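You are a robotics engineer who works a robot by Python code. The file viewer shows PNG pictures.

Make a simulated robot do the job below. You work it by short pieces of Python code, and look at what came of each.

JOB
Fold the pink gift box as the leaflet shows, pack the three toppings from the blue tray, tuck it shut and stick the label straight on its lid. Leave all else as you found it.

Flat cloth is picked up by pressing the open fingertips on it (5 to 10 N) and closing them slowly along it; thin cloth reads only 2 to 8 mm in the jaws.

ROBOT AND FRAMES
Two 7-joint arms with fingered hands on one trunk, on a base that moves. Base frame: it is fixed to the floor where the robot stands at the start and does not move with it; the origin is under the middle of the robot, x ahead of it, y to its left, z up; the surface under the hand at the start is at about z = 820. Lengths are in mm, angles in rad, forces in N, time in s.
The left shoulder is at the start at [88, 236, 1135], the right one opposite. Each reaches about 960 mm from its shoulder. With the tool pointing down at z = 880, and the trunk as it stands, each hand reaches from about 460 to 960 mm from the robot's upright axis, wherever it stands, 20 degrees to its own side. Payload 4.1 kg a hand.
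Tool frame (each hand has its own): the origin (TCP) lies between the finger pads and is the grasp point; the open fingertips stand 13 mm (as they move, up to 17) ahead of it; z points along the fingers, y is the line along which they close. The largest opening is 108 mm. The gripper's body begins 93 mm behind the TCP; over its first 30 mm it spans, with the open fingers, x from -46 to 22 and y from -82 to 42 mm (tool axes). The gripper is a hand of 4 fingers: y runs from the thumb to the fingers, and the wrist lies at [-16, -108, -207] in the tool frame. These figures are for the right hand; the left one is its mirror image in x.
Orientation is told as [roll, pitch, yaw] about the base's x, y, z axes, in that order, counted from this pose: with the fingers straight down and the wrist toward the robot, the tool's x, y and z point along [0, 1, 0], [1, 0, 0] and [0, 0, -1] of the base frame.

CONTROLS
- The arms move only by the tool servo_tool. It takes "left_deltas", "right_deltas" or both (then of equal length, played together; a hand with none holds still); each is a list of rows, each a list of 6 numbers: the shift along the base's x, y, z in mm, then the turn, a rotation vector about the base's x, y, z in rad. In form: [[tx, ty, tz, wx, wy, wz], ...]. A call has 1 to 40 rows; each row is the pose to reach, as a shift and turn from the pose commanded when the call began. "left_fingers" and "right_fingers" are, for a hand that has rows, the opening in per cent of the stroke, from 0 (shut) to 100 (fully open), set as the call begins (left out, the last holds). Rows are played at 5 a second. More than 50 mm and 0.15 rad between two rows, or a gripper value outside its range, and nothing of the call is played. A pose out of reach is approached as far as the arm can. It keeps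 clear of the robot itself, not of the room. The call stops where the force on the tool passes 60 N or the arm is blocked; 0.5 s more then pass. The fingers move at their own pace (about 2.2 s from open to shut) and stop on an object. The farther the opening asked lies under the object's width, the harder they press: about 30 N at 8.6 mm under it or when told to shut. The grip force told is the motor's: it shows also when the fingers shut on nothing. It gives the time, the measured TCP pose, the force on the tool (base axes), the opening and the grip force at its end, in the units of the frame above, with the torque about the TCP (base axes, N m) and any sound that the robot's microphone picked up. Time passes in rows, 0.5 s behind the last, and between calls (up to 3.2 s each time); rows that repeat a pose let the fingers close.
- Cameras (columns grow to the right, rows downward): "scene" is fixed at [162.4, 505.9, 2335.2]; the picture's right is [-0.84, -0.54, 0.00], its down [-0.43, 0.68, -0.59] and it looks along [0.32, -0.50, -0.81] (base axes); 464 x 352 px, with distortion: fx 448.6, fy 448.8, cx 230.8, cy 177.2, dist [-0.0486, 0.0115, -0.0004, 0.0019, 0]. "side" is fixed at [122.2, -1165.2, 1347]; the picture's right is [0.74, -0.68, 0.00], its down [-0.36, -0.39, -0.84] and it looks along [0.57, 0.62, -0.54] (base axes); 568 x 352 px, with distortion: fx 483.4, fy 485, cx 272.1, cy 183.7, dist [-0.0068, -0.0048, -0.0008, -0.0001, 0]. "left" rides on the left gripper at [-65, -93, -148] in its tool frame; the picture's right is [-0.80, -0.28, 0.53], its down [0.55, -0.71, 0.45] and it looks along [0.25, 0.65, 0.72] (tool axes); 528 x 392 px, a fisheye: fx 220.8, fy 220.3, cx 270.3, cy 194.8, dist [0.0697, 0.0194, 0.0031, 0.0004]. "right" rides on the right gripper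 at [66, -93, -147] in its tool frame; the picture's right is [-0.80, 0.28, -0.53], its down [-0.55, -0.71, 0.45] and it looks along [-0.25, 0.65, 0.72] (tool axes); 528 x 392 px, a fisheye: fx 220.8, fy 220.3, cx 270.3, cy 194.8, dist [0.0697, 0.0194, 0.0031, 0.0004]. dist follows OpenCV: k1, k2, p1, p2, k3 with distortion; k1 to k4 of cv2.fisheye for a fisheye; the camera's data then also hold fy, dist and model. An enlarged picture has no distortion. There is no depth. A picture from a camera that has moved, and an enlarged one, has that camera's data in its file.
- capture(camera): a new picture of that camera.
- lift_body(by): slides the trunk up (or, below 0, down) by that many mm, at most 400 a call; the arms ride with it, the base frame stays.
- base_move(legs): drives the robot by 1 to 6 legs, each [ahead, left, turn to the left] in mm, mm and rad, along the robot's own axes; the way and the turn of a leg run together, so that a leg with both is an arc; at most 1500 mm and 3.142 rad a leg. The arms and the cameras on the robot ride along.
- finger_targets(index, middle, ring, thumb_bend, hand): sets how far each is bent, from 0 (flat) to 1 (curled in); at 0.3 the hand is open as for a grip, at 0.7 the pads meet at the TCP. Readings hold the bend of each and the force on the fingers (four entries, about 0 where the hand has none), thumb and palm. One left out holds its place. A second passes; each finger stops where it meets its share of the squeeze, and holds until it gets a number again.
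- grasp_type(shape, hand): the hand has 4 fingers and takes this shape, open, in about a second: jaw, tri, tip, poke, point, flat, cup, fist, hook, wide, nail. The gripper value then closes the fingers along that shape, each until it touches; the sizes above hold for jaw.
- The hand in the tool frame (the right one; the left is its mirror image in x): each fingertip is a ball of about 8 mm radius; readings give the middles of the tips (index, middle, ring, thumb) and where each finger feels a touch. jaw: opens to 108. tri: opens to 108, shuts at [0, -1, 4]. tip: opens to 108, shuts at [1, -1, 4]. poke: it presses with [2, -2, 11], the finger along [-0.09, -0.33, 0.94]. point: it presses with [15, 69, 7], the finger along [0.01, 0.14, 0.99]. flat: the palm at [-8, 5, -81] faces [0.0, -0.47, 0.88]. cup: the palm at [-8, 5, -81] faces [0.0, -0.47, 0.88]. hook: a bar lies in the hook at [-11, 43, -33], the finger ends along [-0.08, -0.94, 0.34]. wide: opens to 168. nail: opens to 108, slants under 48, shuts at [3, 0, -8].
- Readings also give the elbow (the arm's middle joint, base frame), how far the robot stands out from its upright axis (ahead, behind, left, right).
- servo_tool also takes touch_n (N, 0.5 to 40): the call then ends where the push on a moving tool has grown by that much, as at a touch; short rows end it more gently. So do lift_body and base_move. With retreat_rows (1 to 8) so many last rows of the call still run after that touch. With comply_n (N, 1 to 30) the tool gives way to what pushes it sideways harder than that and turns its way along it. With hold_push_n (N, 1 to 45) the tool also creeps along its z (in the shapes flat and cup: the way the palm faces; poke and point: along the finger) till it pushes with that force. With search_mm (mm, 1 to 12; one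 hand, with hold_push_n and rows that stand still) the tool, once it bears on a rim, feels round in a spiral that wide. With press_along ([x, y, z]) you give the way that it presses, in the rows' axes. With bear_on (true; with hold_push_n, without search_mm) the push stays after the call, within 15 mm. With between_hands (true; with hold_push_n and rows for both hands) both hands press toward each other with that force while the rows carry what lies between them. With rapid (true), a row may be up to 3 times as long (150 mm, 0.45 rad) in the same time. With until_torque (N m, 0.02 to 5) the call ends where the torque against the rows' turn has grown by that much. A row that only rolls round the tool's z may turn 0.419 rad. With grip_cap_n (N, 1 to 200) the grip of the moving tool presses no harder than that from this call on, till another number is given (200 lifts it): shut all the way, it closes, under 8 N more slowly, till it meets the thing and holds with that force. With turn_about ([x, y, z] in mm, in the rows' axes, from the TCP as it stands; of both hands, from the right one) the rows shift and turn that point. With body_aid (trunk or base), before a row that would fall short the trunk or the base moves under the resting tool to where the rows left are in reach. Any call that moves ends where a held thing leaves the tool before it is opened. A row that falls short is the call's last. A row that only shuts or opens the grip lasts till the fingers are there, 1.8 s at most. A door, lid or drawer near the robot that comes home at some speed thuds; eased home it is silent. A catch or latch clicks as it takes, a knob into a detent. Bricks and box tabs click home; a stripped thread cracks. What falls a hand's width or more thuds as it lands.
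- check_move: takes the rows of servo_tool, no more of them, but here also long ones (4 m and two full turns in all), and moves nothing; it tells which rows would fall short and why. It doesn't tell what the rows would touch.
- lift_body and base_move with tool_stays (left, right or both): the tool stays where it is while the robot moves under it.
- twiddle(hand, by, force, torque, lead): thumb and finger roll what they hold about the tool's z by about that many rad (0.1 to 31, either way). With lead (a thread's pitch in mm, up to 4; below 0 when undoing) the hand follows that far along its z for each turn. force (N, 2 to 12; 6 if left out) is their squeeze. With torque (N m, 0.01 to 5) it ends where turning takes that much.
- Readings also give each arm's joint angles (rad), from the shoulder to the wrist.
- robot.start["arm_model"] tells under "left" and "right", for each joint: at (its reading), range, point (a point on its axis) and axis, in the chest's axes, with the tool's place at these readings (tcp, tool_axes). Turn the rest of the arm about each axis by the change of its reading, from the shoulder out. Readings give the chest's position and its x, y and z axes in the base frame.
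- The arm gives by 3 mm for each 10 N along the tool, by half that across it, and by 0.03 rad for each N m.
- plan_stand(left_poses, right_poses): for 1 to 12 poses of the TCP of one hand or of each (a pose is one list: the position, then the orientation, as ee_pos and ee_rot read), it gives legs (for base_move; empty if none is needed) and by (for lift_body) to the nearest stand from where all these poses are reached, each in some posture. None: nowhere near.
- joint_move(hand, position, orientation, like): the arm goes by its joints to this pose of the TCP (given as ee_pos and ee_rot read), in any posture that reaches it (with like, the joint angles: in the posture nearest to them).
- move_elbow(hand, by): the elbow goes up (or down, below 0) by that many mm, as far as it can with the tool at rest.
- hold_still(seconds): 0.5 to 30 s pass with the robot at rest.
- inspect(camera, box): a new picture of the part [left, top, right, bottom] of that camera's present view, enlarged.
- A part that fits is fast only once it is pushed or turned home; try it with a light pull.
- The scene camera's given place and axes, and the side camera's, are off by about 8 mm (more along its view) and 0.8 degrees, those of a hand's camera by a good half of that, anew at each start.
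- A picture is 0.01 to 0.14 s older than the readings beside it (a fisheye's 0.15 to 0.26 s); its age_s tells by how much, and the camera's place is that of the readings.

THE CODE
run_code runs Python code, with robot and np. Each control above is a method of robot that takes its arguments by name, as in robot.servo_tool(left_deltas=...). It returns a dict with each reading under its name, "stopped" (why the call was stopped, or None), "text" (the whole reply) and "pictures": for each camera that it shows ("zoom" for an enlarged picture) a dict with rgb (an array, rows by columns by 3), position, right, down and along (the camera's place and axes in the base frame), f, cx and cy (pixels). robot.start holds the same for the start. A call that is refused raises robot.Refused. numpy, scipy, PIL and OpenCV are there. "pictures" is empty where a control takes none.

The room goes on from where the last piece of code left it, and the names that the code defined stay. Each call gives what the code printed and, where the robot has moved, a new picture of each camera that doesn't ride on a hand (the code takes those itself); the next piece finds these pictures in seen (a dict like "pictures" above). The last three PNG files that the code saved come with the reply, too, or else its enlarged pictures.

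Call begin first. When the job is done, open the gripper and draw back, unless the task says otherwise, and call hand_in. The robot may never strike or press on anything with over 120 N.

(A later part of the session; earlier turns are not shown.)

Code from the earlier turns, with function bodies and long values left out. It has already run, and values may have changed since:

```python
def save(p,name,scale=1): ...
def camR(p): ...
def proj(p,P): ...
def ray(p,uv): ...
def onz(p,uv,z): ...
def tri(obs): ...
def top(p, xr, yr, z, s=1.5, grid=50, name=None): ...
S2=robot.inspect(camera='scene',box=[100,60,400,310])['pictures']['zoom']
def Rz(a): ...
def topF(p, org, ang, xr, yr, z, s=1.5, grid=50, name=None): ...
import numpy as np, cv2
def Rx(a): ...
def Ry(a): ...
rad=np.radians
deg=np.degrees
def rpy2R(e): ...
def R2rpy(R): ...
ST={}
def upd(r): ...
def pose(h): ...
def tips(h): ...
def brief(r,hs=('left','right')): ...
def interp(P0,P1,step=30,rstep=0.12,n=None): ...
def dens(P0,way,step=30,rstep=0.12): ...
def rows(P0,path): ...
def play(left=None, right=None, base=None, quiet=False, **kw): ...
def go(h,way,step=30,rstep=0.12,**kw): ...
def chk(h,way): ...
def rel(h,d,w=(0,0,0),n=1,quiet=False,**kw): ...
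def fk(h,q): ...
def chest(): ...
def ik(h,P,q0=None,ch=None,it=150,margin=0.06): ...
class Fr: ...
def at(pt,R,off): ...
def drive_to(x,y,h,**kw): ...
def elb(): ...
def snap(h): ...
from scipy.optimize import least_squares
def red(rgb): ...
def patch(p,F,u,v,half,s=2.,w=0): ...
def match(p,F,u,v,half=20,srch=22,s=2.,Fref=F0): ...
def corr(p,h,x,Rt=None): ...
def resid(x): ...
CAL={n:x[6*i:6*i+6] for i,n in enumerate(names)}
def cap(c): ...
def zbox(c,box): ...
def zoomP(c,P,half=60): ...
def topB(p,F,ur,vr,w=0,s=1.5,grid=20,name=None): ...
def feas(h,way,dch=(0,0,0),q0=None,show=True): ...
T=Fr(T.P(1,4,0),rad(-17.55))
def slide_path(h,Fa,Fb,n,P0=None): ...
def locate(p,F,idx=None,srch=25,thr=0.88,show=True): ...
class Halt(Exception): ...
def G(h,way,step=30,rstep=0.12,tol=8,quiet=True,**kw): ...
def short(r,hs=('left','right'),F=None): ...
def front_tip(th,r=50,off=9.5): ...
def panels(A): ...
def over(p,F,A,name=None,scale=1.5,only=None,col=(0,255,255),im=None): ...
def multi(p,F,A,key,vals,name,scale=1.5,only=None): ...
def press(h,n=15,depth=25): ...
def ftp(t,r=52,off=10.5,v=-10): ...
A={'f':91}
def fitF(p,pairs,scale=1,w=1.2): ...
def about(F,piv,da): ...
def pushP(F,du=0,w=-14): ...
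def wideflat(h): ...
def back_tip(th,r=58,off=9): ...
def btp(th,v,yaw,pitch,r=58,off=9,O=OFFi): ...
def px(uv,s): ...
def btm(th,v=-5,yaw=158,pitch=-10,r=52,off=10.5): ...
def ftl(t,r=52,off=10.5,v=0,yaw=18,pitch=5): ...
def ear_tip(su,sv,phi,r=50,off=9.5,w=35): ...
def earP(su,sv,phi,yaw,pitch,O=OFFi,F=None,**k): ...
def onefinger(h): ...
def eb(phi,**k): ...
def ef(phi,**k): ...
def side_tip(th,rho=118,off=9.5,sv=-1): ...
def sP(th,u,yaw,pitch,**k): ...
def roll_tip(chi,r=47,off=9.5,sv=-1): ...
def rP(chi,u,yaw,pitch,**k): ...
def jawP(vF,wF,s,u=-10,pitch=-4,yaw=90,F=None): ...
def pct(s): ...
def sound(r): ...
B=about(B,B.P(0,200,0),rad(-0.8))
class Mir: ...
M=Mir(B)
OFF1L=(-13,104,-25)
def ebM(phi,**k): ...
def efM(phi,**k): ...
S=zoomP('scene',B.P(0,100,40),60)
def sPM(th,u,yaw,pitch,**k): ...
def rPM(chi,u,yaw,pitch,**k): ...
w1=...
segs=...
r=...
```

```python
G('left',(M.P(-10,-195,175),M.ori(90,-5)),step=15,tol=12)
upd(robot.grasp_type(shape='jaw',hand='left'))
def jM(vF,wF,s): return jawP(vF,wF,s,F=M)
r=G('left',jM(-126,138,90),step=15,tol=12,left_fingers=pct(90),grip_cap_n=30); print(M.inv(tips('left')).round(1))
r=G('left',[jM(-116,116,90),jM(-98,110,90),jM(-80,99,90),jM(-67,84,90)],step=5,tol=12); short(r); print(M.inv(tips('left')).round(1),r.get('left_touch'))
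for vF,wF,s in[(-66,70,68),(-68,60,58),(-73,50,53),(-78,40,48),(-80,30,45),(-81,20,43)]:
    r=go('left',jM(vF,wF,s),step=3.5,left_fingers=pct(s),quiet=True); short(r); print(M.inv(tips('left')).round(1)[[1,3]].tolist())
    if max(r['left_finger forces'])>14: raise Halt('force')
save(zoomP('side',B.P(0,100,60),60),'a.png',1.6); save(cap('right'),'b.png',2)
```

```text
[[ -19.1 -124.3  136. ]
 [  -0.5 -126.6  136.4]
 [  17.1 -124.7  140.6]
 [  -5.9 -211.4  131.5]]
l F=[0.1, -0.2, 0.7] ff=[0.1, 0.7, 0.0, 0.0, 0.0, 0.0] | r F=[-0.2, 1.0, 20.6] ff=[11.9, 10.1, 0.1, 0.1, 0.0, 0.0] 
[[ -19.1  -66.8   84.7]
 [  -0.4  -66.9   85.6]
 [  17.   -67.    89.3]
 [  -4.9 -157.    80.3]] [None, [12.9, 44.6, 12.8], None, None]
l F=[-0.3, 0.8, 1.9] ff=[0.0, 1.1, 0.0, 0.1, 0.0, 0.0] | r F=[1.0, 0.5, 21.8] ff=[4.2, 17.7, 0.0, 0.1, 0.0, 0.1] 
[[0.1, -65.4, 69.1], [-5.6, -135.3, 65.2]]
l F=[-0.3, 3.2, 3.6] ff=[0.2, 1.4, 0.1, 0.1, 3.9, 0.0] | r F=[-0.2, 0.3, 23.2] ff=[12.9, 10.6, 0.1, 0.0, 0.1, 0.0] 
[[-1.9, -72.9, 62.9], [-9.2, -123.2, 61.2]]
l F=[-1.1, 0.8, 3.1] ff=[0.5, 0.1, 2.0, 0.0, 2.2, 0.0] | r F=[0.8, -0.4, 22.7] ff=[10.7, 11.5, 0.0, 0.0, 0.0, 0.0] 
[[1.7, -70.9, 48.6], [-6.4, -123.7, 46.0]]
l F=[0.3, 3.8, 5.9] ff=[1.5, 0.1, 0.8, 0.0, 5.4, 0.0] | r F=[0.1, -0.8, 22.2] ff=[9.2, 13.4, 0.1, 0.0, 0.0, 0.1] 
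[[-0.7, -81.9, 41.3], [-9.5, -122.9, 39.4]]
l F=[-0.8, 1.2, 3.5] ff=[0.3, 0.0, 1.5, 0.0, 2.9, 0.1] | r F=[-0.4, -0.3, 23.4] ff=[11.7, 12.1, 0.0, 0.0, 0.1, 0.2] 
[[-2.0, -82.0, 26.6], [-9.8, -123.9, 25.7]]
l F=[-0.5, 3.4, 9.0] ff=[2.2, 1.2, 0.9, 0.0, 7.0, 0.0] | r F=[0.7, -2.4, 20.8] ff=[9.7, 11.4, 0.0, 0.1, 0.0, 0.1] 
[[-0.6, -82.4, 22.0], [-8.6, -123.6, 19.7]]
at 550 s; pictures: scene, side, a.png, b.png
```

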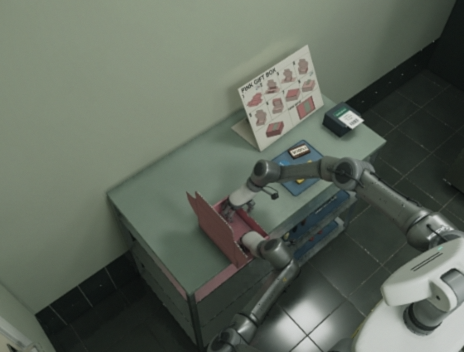

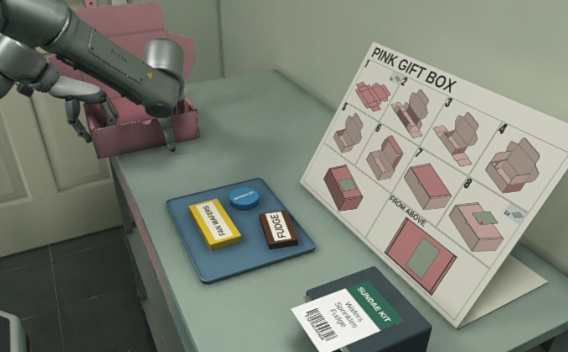

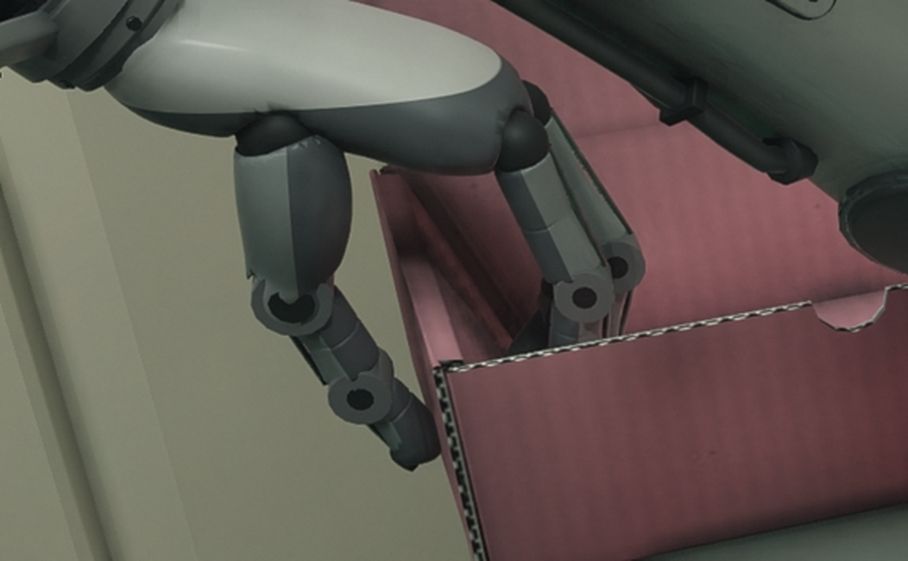

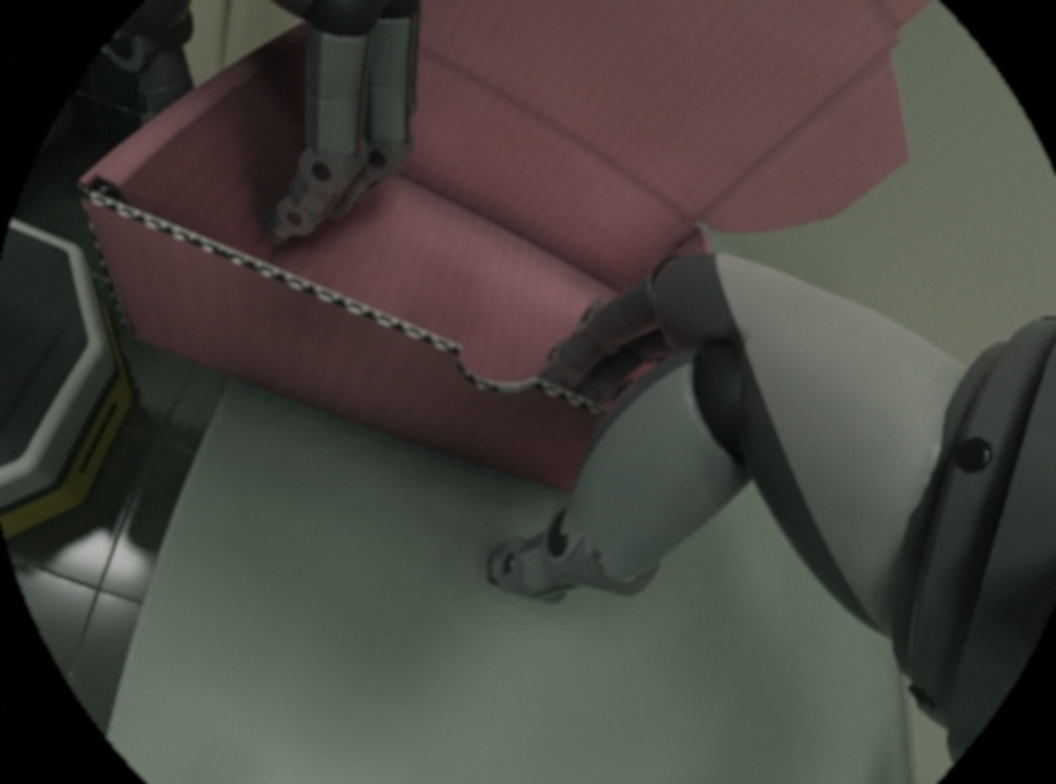

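```python
r=rel('left',(0,0,2.5),n=2,quiet=True); short(r)
for vF,s in[(-88,36),(-94,30),(-100,24)]:
    w=M.inv(tips('left'))[0][2]
    r=go('left',jawP(vF,min(w,22)+0.3,s,F=M),step=2,left_fingers=pct(s),quiet=True); short(r); sound(r); print(M.inv(tips('left')).round(1).tolist(),ST['left_grip_width'])
r=rel('left',(0,0,0),n=5,left_fingers=0,quiet=True); short(r); sound(r); print(M.inv(tips('left')).round(1).tolist(),ST['left_grip_width'])
if ST['left_grip_width']<11:
    r=rel('left',(0,0,0),n=4,left_fingers=35,quiet=True); short(r); sound(r)
save(zoomP('side',B.P(0,100,60),60),'a.png',1.6); save(cap('right'),'b.png',2)
```

```text
l F=[-0.2, -0.4, -0.9] ff=[0.1, 0.2, 1.2, 0.1, 1.4, 0.0] | r F=[0.5, -0.3, 22.7] ff=[8.7, 13.6, 0.0, 0.0, 0.1, 0.0] 
l F=[0.9, -3.2, 0.3] ff=[7.8, 4.0, 3.0, 0.1, 11.4, 0.0] | r F=[-0.4, -1.3, 22.3] ff=[10.0, 12.7, 0.0, 0.1, 0.0, 0.0] 
[[-17.1, -87.1, 19.2], [0.6, -85.5, 20.6], [19.0, -86.6, 23.4], [-9.5, -122.3, 18.4]] 22.9
l F=[2.4, 2.6, -0.2] ff=[6.1, 2.1, 1.1, 0.0, 11.7, 0.0] | r F=[-0.9, -1.4, 21.4] ff=[12.0, 9.6, 0.0, 0.0, 0.0, 0.0] 
[[-19.2, -98.8, 19.5], [-0.9, -99.2, 19.1], [17.0, -99.7, 23.7], [-12.2, -123.0, 19.4]] 15.9
l F=[0.8, 2.1, 0.2] ff=[9.2, 3.2, 2.2, 0.0, 17.3, 0.1] | r F=[-0.9, 0.1, 21.7] ff=[10.3, 11.3, 0.1, 0.0, 0.0, 0.1] 
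[[-18.9, -102.9, 22.8], [-0.1, -101.2, 22.3], [17.9, -101.7, 25.3], [-10.8, -122.5, 21.4]] 14.6
l F=[1.5, 2.4, 0.0] ff=[16.0, 5.7, 2.5, 0.0, 26.2, 0.1] | r F=[-0.8, -1.1, 22.7] ff=[8.4, 14.4, 0.0, 0.1, 0.1, 0.0] 
[[-21.9, -103.6, 20.6], [-0.9, -103.1, 20.9], [16.3, -103.2, 24.3], [-11.4, -122.2, 19.9]] 7.5
l F=[0.8, 0.1, 0.5] ff=[0.0, 0.0, 0.0, 0.0, 0.1, 0.1] | r F=[-0.4, -0.3, 22.3] ff=[12.5, 10.3, 0.0, 0.0, 0.0, 0.1] 
SOUND ['heard: click, click']
at 558 s; pictures: scene, side, a.png, b.png
```

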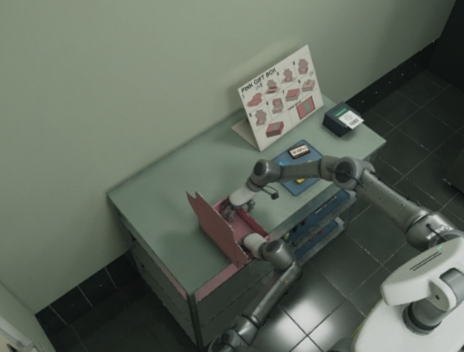

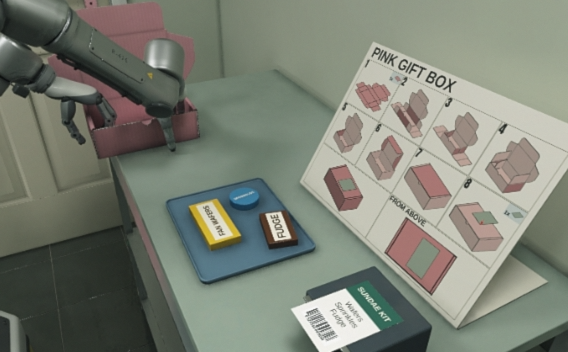

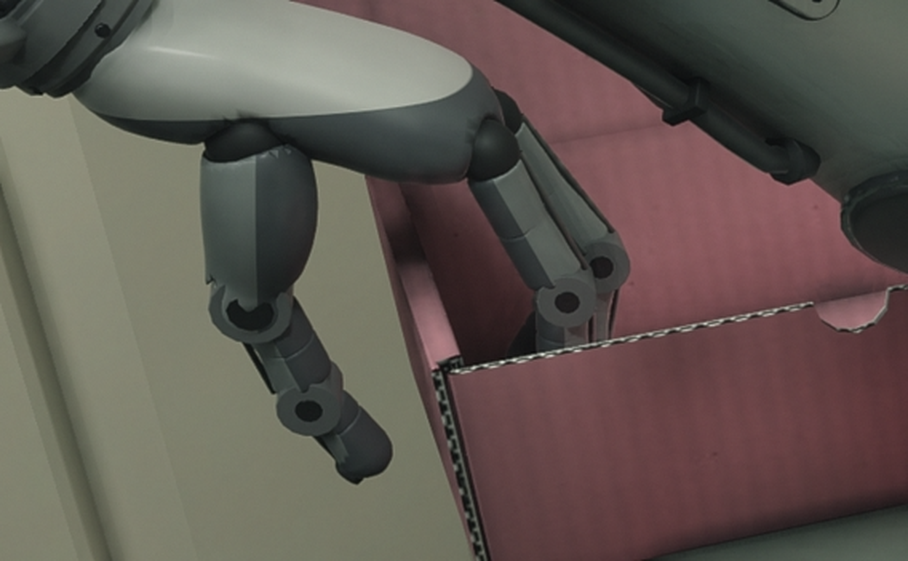

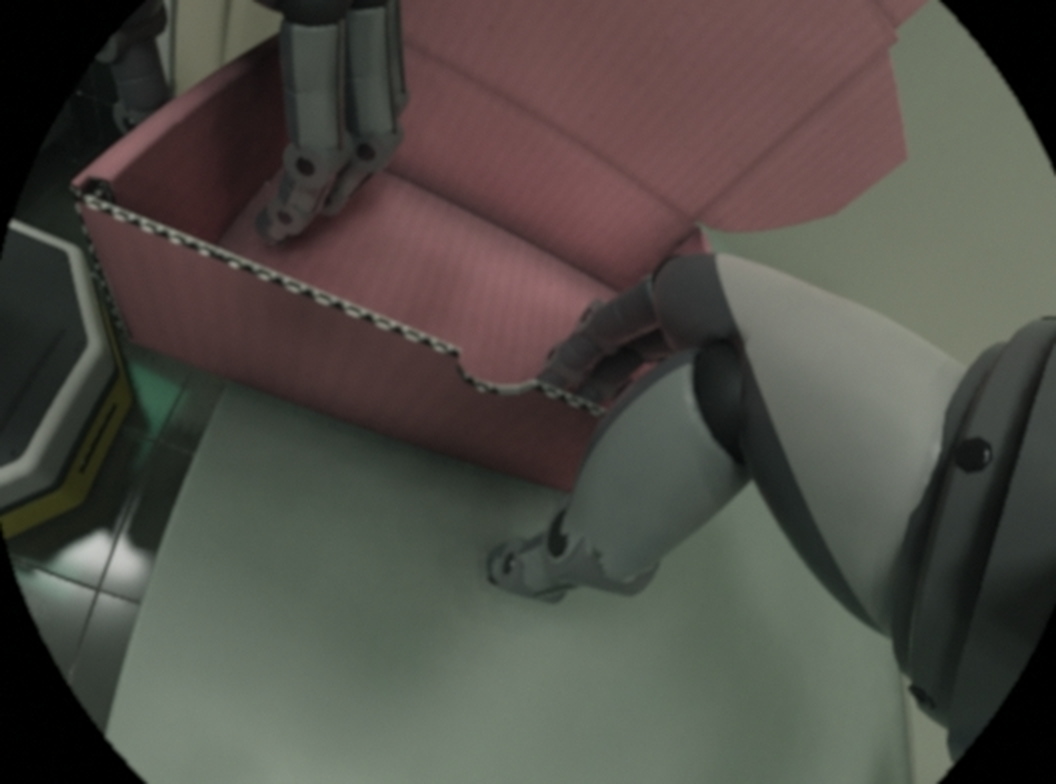

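```python
A.update(sl=90,tl=90,il=90,efl=90,ebl=90)
rel('right',(0,0,30),n=3,quiet=True)
G('right',[(M.P(-78,46,140),M.ori(15,3)),(M.P(-200,10,175),M.ori(35,0))],step=25,tol=12)
G('left',(M.P(-10,-111,32),M.ori(90,0)),step=8,tol=10)
r=rel('left',(0,0,0),n=5,left_fingers=0,grip_cap_n=25,quiet=True); short(r)
Bn=Fr(T.P(137,-262,0),T.a+rad(90))
r=play(left=slide_path('left',B,Bn,10),quiet=True); short(r); sound(r)
rel('left',(0,0,0),n=4,left_fingers=35,quiet=True); rel('left',(0,0,105),n=6,quiet=True)
B=Bn; M=Mir(B)
G('left',[(M.P(-10,-220,150),M.ori(95,-10))],step=25,tol=12)
over(cap('right'),B,A,'a.png',2); over(zoomP('side',B.P(0,0,80),100),B,A,'b.png',1.6); over(cap('left'),B,A,'c.png',2)
```

```text
l F=[-0.3, -0.2, 0.4] ff=[14.8, 5.9, 4.2, 0.0, 24.5, 0.0] | r F=[-0.4, -0.3, 0.5] ff=[0.0, 0.0, 0.1, 0.1, 0.0, 0.2] 
l F=[-0.2, -1.0, 0.3] ff=[15.5, 5.4, 2.1, 0.1, 22.3, 0.0] | r F=[0.4, 0.3, -0.8] ff=[0.0, 0.0, 0.0, 0.0, 0.1, 0.1]
at 575 s; pictures: scene, side, a.png, b.png, c.png
```

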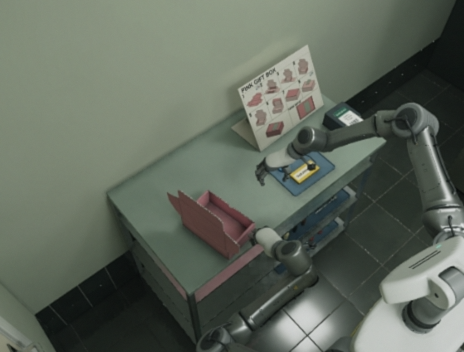

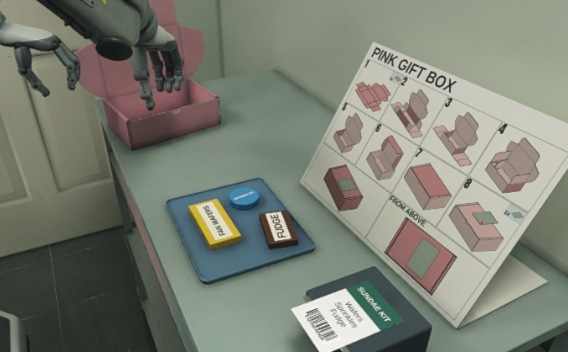

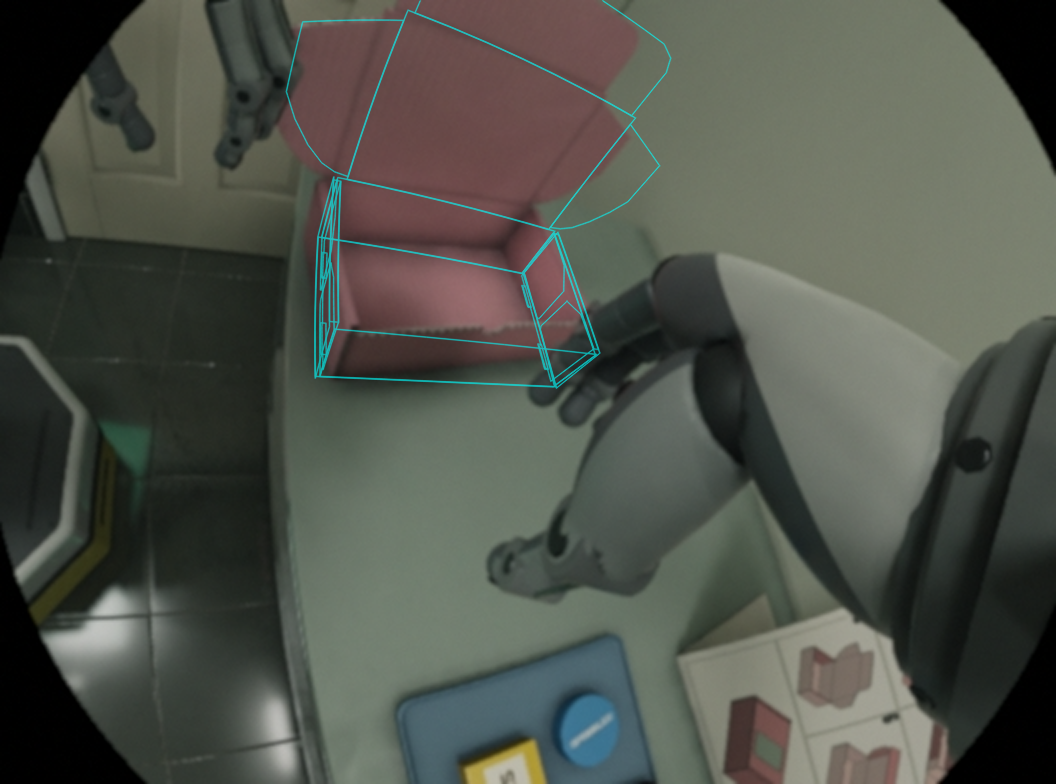

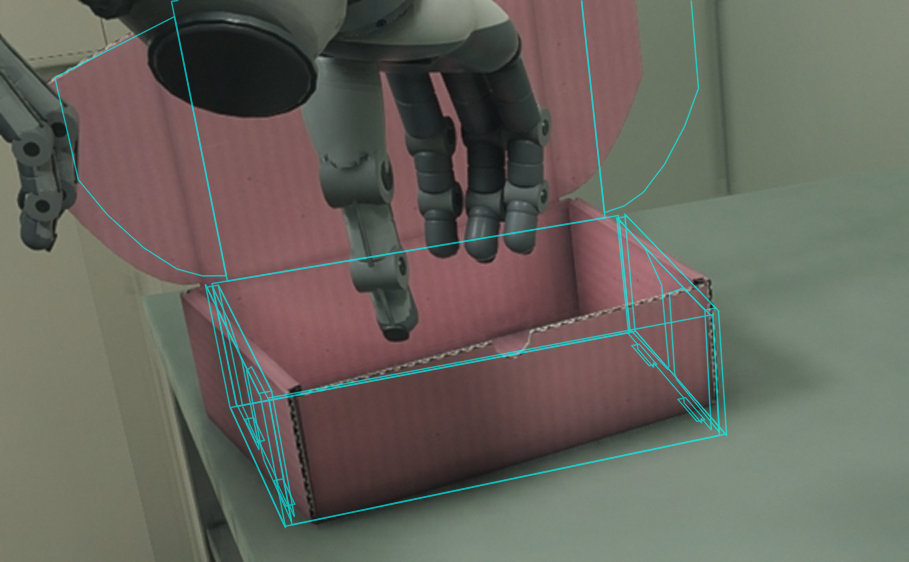

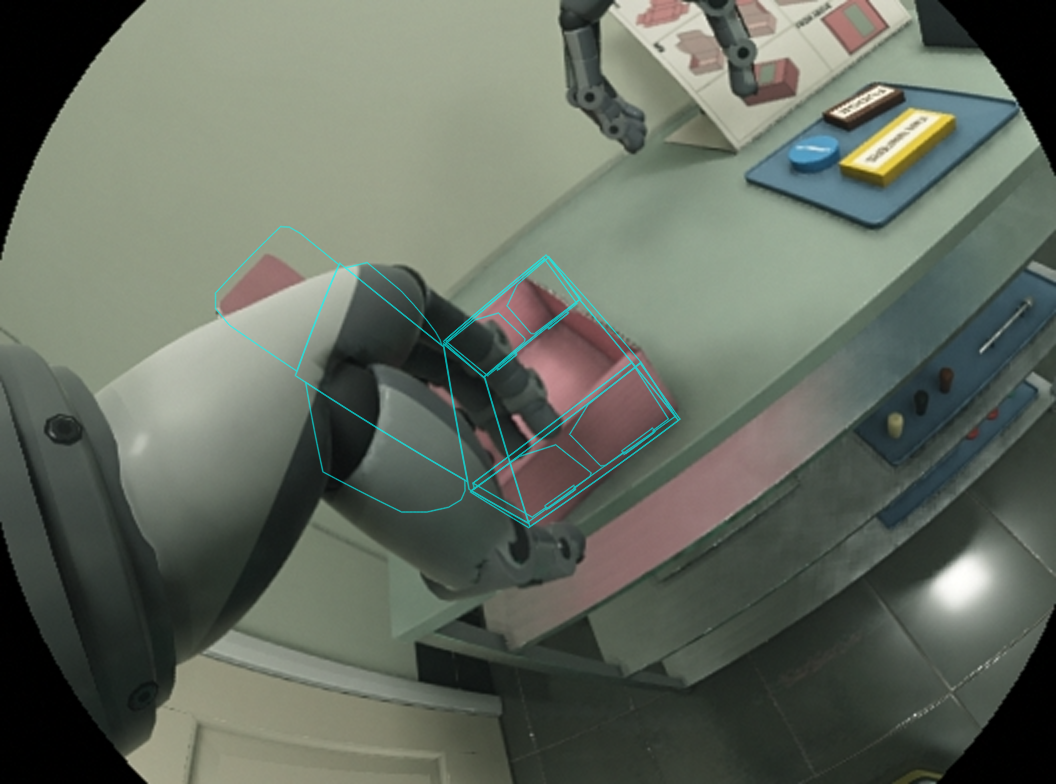

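```python
G('left',[(T.P(-150,-200,150),T.ori(-5,-15)),(T.P(-130,-60,170),T.ori(-20,-15))],step=25,tol=12); print(elb())
from scipy.optimize import minimize
def pinkmask(p): return np.clip((cv2.GaussianBlur(red(p['rgb']),(0,0),0.7)-0.015)/0.09,0,1)
def render(p,F,A,th=1.3):
    H,W=p['rgb'].shape[:2]; m=np.zeros((H,W),np.uint8)
    for k,P in panels(A).items():
        if k.startswith('slot'): continue
        n=np.cross(P[1]-P[0],P[-1]-P[0]); n=n/(np.linalg.norm(n)+1e-9)
        for s in(-th,th):
            Q=P+n*s
            if p.get('model')=='fisheye': Q=np.vstack([np.linspace(Q[i],Q[(i+1)%len(Q)],5) for i in range(len(Q))])
            uv=proj(p,F.P(Q)); cv2.fillPoly(m,[np.round(uv*16).astype(np.int32)],255,cv2.LINE_AA,4)
    return cv2.GaussianBlur(m.astype(np.float32)/255,(0,0),1.2)
def fitbox(ps,F,A,keys=(),move=True,show=True):
    ms=[cv2.GaussianBlur(pinkmask(p),(0,0),1.0) for p in ps]
    def unpack(x):
        F2=Fr(F.P(x[0],x[1],0),F.a+rad(x[2]/2)) if move else F; A2=dict(A)
        for k,d in zip(keys,x[3:]): A2[k]=A2.get(k,0)+d
        return F2,A2
    def cost(x):
        F2,A2=unpack(x); c=0
        for p,m in zip(ps,ms):
            r=render(p,F2,A2); c+=(np.clip(m-r,0,1)**2).sum()+0.6*(np.clip(r-m,0,1)**2).sum()
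        return c+(0 if move else (x[:3]**2).sum())
    n=3+len(keys); x=np.zeros(n)
    for st in(8,2):
        x=minimize(cost,x,method='Nelder-Mead',options=dict(initial_simplex=np.vstack([x,x+st*np.eye(n)]),xatol=0.15,fatol=1,maxfev=90*n)).x
    F2,A2=unpack(x)
    if show: print('T',T.inv(F2.o).round(1),'ang',round(deg(F2.a-T.a),1),{k:round(A2[k],1) for k in keys})
    return F2,A2
S=zoomP('scene',B.P(20,0,100),65); D=zoomP('side',B.P(0,0,110),135)
B,A=fitbox([S,D],about(B,B.P(0,111,0),rad(9)),A,keys=('lid',)); M=Mir(B)
over(S,B,A,'a.png',2); over(D,B,A,'b.png',1.6)
```

```text
elbows T: L[-398.0, 321.0, 334.0] R[-224.0, -694.0, 572.0]
T [ 135.3 -245.3    0. ] ang 99.9 {'lid': np.float64(-1.2)}
at 578 s; pictures: scene, side, a.png, b.png
```

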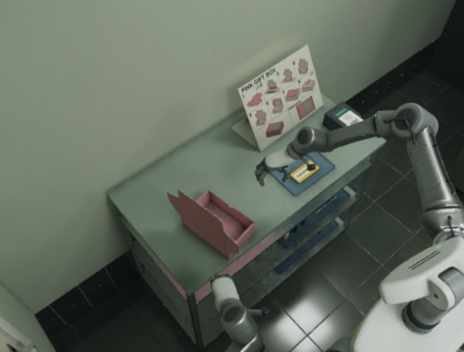

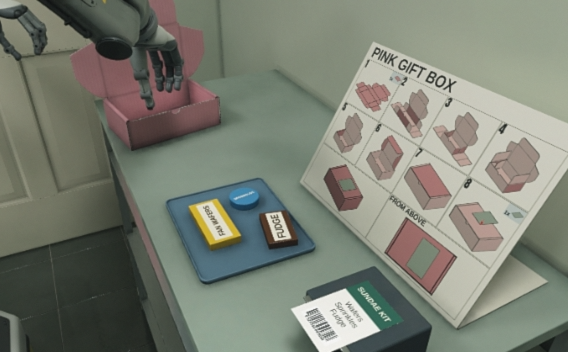

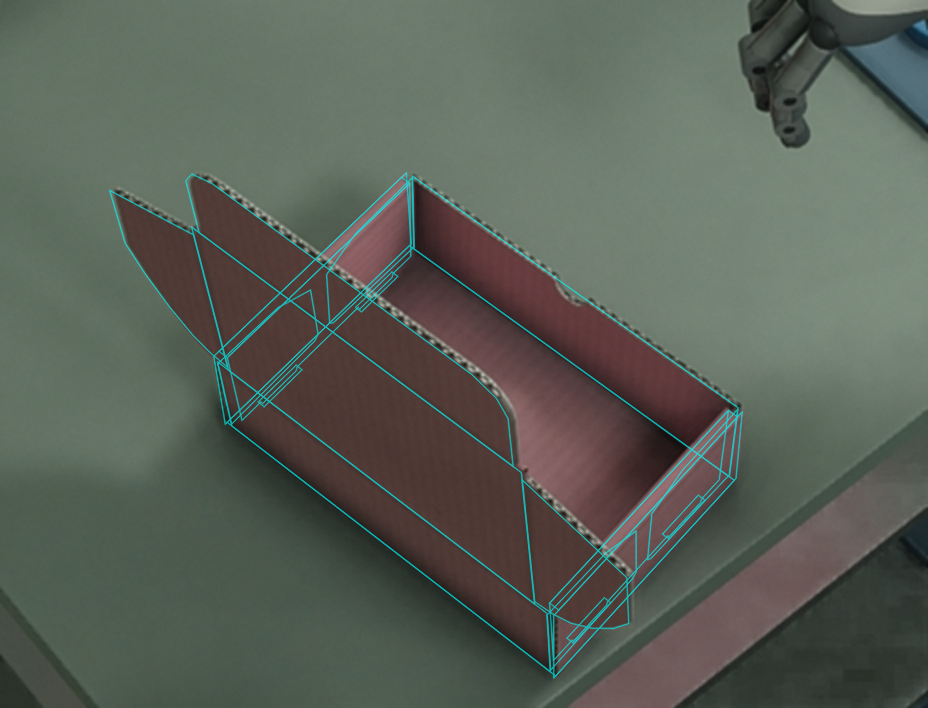

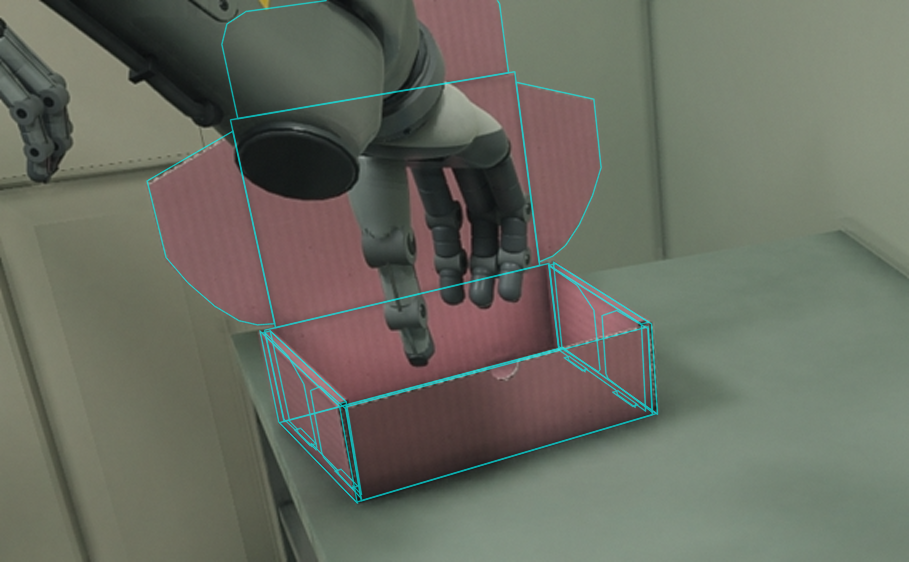

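```python
Rg=B.ori(0,0); P0=(B.P(-75,40,36),Rg)
Bn=Fr(T.P(160,-262,0),T.a+rad(57))
pth=slide_path('right',B,Bn,16,P0)
way=[(B.P(-76,40,140),Rg)]
feas('right',way+[P0,pth[8],pth[-1]])
G('right',way,step=25,tol=12,right_fingers=45)
G('right',(B.P(-76,40,105),Rg),tol=8); print(B.inv(tips('right')).round(1))
r=G('right',P0,step=12,touch_n=3); short(r)
r=rel('right',(0,0,0),n=5,right_fingers=0,grip_cap_n=25,quiet=True); short(r)
r=play(right=slide_path('right',B,Bn,18),quiet=True); short(r); sound(r)
rel('right',(0,0,0),n=4,right_fingers=40,quiet=True); rel('right',(0,0,105),n=6,quiet=True)
I1=zbox('scene',[255,140,345,208]); I2=zbox('side',[160,170,325,290])
save(I1,'a.png',2); save(I2,'b.png',1.6); topB(I1,T,(20,280),(-850,-550),22,s=3,grid=20,name='c.png')
```

```text
r [109.0, -327.0, 140.0] err 0 elbow [-152.0, -537.0, 471.0] wrist [143.0, -431.0, 347.0] q [1.45, 0.52, -2.14, 0.71, -0.1, 1.07, 1.27]
  r [109.0, -326.0, 36.0] err 2 elbow [-175.0, -478.0, 358.0] wrist [141.0, -430.0, 244.0] q [1.24, 0.26, -2.51, 0.24, 0.32, 1.21, 1.11]
  r [92.0, -318.0, 36.0] err 0 elbow [-169.0, -568.0, 419.0] wrist [81.0, -426.0, 243.0] q [1.29, 0.56, -2.02, 0.91, -0.19, 0.57, 1.54]
  r [86.0, -303.0, 36.0] err 0 elbow [-165.0, -577.0, 445.0] wrist [40.0, -403.0, 243.0] q [1.35, 0.6, -2.1, 1.14, -0.18, 0.21, 1.85]
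[[ -44.7   48.1  104.4]
 [ -44.8   29.4  102.8]
 [ -43.5   12.1  107.5]
 [-109.4   36.   104.5]]
l F=[-0.4, 0.6, -1.1] ff=[0.0, 0.1, 0.0, 0.1, 0.0, 0.0] | r F=[0.2, -0.7, -0.8] ff=[0.0, 0.2, 0.0, 0.1, 0.0, 0.0] 
l F=[-0.4, -1.1, 0.0] ff=[0.0, 0.0, 0.0, 0.0, 0.0, 0.0] | r F=[0.4, -0.2, -0.1] ff=[16.2, 5.9, 1.8, 0.0, 23.8, 0.0] 
l F=[-0.5, 0.1, 0.0] ff=[0.0, 0.1, 0.0, 0.0, 0.1, 0.0] | r F=[0.2, 0.0, -0.9] ff=[13.8, 5.7, 2.2, 0.0, 21.9, 0.0]
at 596 s; pictures: scene, side, a.png, b.png, c.png
```

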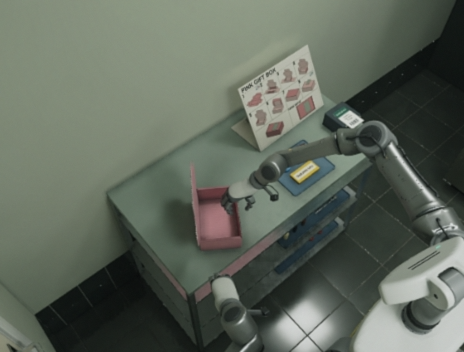

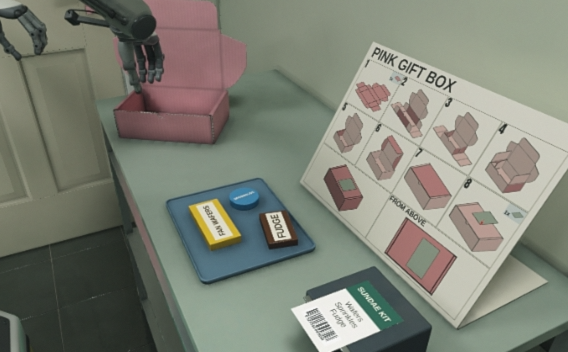

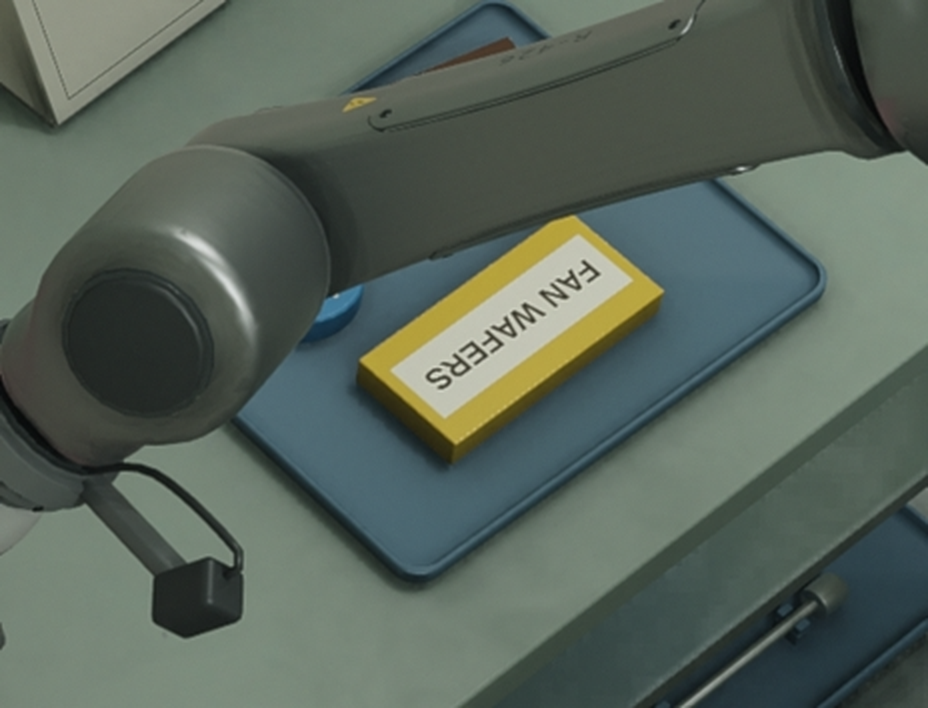

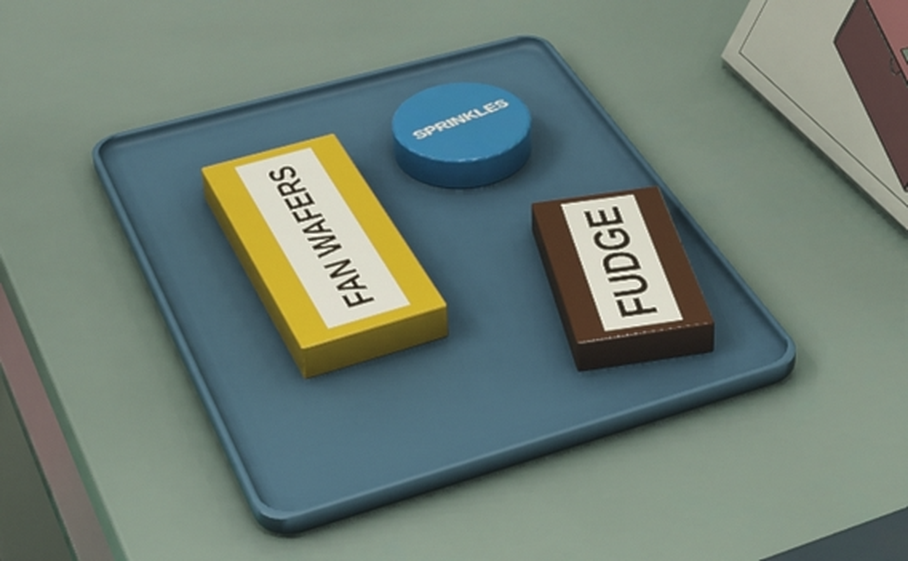

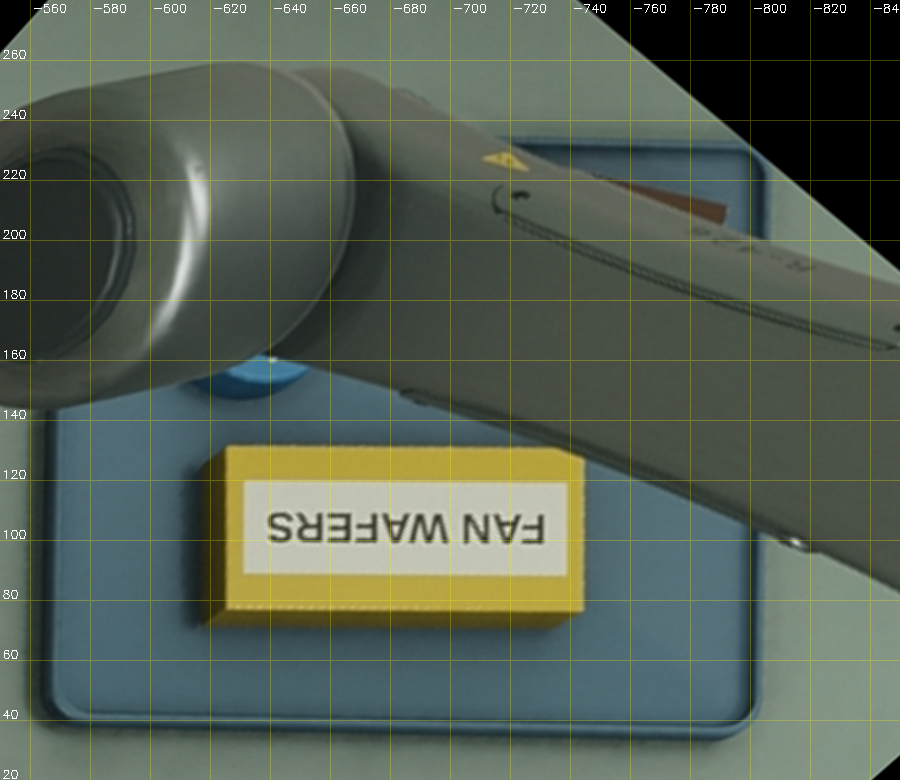

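```python
for n,a,b in[('w nl',(455,443),(202,168)),('w fl',(358,361),(333,134)),('w nr',(663,292),(302,349)),('f fr',(514,42),(714,323)),('w bottom nl',(453,461),(205,192)),('tray nl',(418,577),(96,148))]:
    X,res=tri([(I1,px(a,2)),(I2,px(b,1.6))]); print(n,T.inv(X).round(1),np.round(res,1))
topB(I2,T,(20,280),(-850,-550),19,s=3,grid=20,name='a.png')
topB(corr(S2,'scene',CAL['scene']),T,(20,280),(-850,-550),19,s=3,grid=20,name='b.png')
S=zoomP('scene',B.P(20,0,100),65); D=zoomP('side',B.P(0,0,110),135)
B,A=fitbox([S,D],Fr(Bn.o,Bn.a+rad(2)),A,keys=('lid',)); M=Mir(B); over(S,B,A,'c.png',2)
```

```text
w nl [  79.3 -628.    18.3] [0.1 0.1]
w fl [ 133.3 -627.4   17.6] [0.1 0.1]
w nr [  78.3 -746.8   17.4] [0.1 0.1]
f fr [ 212.4 -796.9   16.8] [1.9 1.9]
w bottom nl [  78.9 -628.2    6.7] [0.4 0.4]
tray nl [  48.9 -578.7    5.8] [0.2 0.2]
T [ 162.6 -260.6    0. ] ang 57.3 {'lid': np.float64(4.6)}
at 596 s; pictures: a.png, b.png, c.png
```

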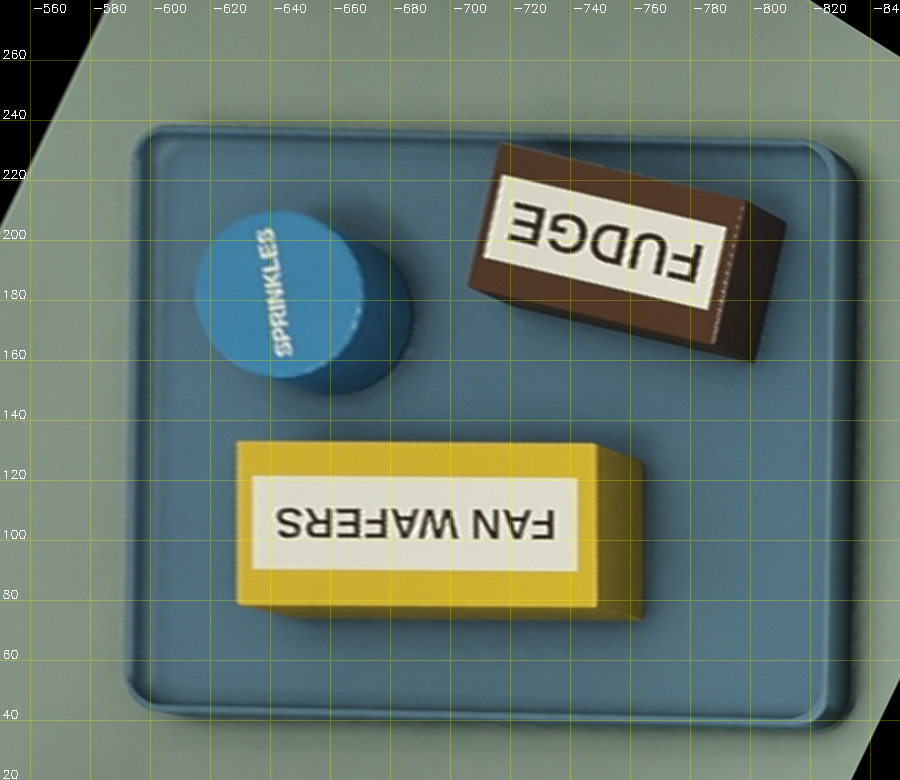

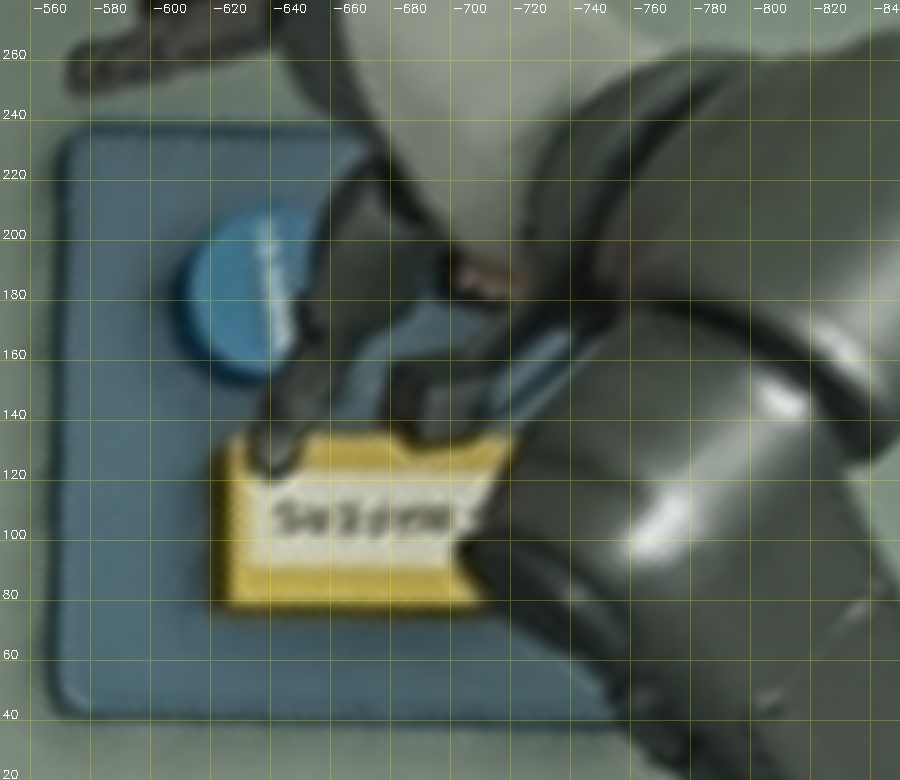

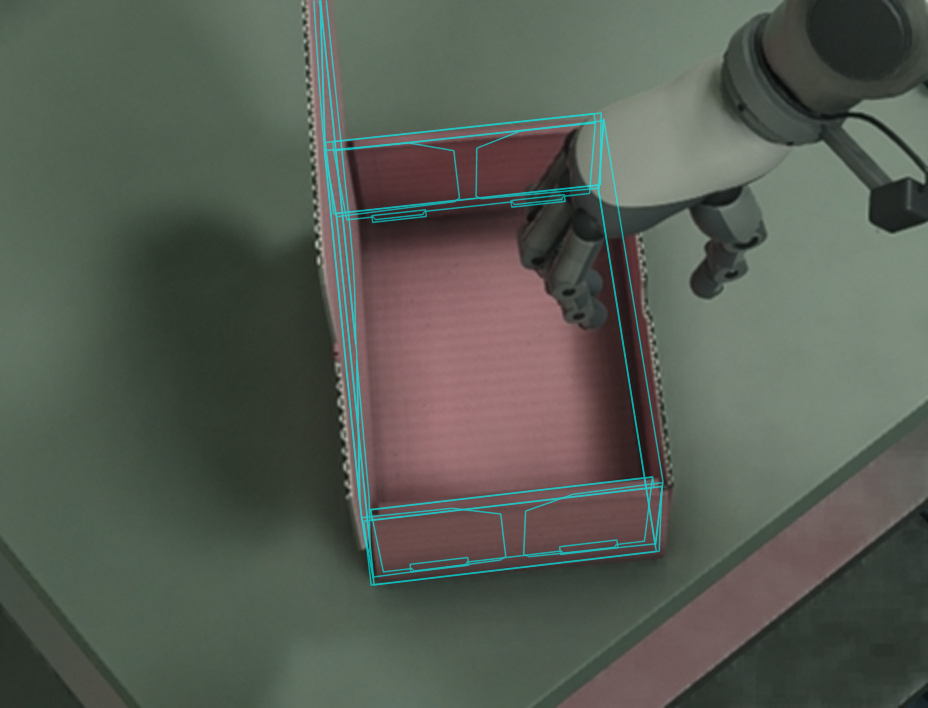

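```python
def fitpts(F,obs):
    def f(x):
        F2=Fr(F.P(x[0],x[1],0),F.a+x[2]); return np.concatenate([np.cross(F2.P(*X)-np.array(p['position']),ray(p,uv)[0]) for p,X,uv in obs])
    s=least_squares(f,[0,0,0]); F2=Fr(F.P(s.x[0],s.x[1],0),F.a+s.x[2]); print('T',T.inv(F2.o).round(1),round(deg(F2.a-T.a),1),'res',np.abs(s.fun).max().round(1)); return F2
A['lid']=-1
B,_=fitbox([S,D],Fr(B.P(-5,0,0),B.a),A); over(S,B,A,'a.png',2); over(D,B,A,'b.png',1.6); M=Mir(B)
Wp=(T.P(105.8,-687.5,13),T.ori(0)); Sp=(T.P(182,-641,13),T.ori(20)); Fp=(T.P(198,-752,13),T.ori(77))
up=lambda P,h:(P[0]+[0,0,h],P[1])
seq=[(T.P(60,-480,160),T.ori(35)),up(Wp,100),Wp,up(Wp,130),(B.P(12,-35,140),B.ori(0)),(B.P(12,-35,15),B.ori(0)),(B.P(12,-35,140),B.ori(0)),up(Sp,100),Sp,up(Sp,130),(B.P(10,62,15),B.ori(0)),up(Fp,100),Fp,up(Fp,130),(B.P(-24,-25,140),B.ori(-90)),(B.P(-24,-25,15),B.ori(-90))]
print(T.inv(ST['chest position']))
for dch in[(130,-110,-60)]: print(dch); feas('right',seq,dch)
```

```text
T [ 158.3 -266.3    0. ] ang 55.8 {}
[-614.78916583 -233.68472521  495.9       ]
(130, -110, -60)
  r [60.0, -480.0, 160.0] err 0 elbow [-104.0, -769.0, 615.0] wrist [-19.0, -555.0, 367.0] q [1.93, 1.0, -2.5, 2.19, 0.02, -0.43, 2.08]
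  r [106.0, -687.0, 113.0] err 0 elbow [-170.0, -866.0, 566.0] wrist [-2.0, -704.0, 320.0] q [1.74, 1.29, -2.5, 2.06, 0.18, -0.55, 2.1]
  r [106.0, -687.0, 13.0] err 0 elbow [-143.0, -863.0, 482.0] wrist [-2.0, -704.0, 220.0] q [1.43, 1.19, -2.35, 1.88, -0.02, -0.57, 2.25]
  r [106.0, -687.0, 143.0] err 0 elbow [-185.0, -871.0, 582.0] wrist [-2.0, -704.0, 350.0] q [1.81, 1.33, -2.5, 2.11, 0.29, -0.56, 1.99]
  r [194.0, -276.0, 140.0] err 0 elbow [-26.0, -579.0, 558.0] wrist [147.0, -375.0, 347.0] q [1.86, 0.45, -2.35, 1.49, 0.43, 0.04, 1.76]
  r [194.0, -276.0, 15.0] err 0 elbow [-13.0, -582.0, 439.0] wrist [147.0, -375.0, 222.0] q [1.57, 0.37, -2.26, 1.3, 0.36, -0.02, 1.66]
  r [194.0, -276.0, 140.0] err 0 elbow [-26.0, -579.0, 558.0] wrist [147.0, -375.0, 347.0] q [1.86, 0.45, -2.35, 1.49, 0.43, 0.04, 1.76]
  r [182.0, -641.0, 113.0] err 0 elbow [-126.0, -833.0, 545.0] wrist [86.0, -693.0, 320.0] q [1.67, 1.15, -2.37, 1.79, 0.28, -0.22, 1.8]
  r [182.0, -641.0, 13.0] err 0 elbow [-117.0, -839.0, 449.0] wrist [86.0, -693.0, 220.0] q [1.35, 1.08, -2.14, 1.62, 0.13, -0.25, 1.82]
  r [182.0, -641.0, 143.0] err 0 elbow [-132.0, -828.0, 573.0] wrist [86.0, -693.0, 350.0] q [1.78, 1.16, -2.44, 1.82, 0.33, -0.2, 1.78]
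  r [113.0, -223.0, 15.0] err 0 elbow [-13.0, -566.0, 445.0] wrist [65.0, -322.0, 222.0] q [1.59, 0.34, -2.2, 1.53, 0.3, -0.27, 1.75]
  r [198.0, -752.0, 113.0] err 0 elbow [-110.0, -830.0, 475.0] wrist [189.0, -861.0, 320.0] q [1.45, 1.07, -2.3, 0.97, 0.06, 1.02, 1.14]
  r [198.0, -752.0, 13.0] err 0 elbow [-97.0, -809.0, 393.0] wrist [189.0, -861.0, 220.0] q [1.24, 0.93, -2.26, 0.77, 0.16, 1.02, 1.03]
  r [198.0, -752.0, 143.0] err 0 elbow [-115.0, -833.0, 495.0] wrist [189.0, -861.0, 350.0] q [1.51, 1.1, -2.31, 1.0, 0.04, 1.04, 1.17]
  r [166.0, -300.0, 140.0] err 0 elbow [-56.0, -457.0, 595.0] wrist [67.0, -253.0, 347.0] q [2.05, 0.18, -2.27, 1.68, 1.46, -0.97, 2.51]
  r [166.0, -300.0, 15.0] err 0 elbow [-39.0, -438.0, 492.0] wrist [67.0, -253.0, 222.0] q [1.82, 0.04, -2.38, 1.5, 1.32, -0.92, 2.61]
at 596 s; pictures: a.png, b.png
```

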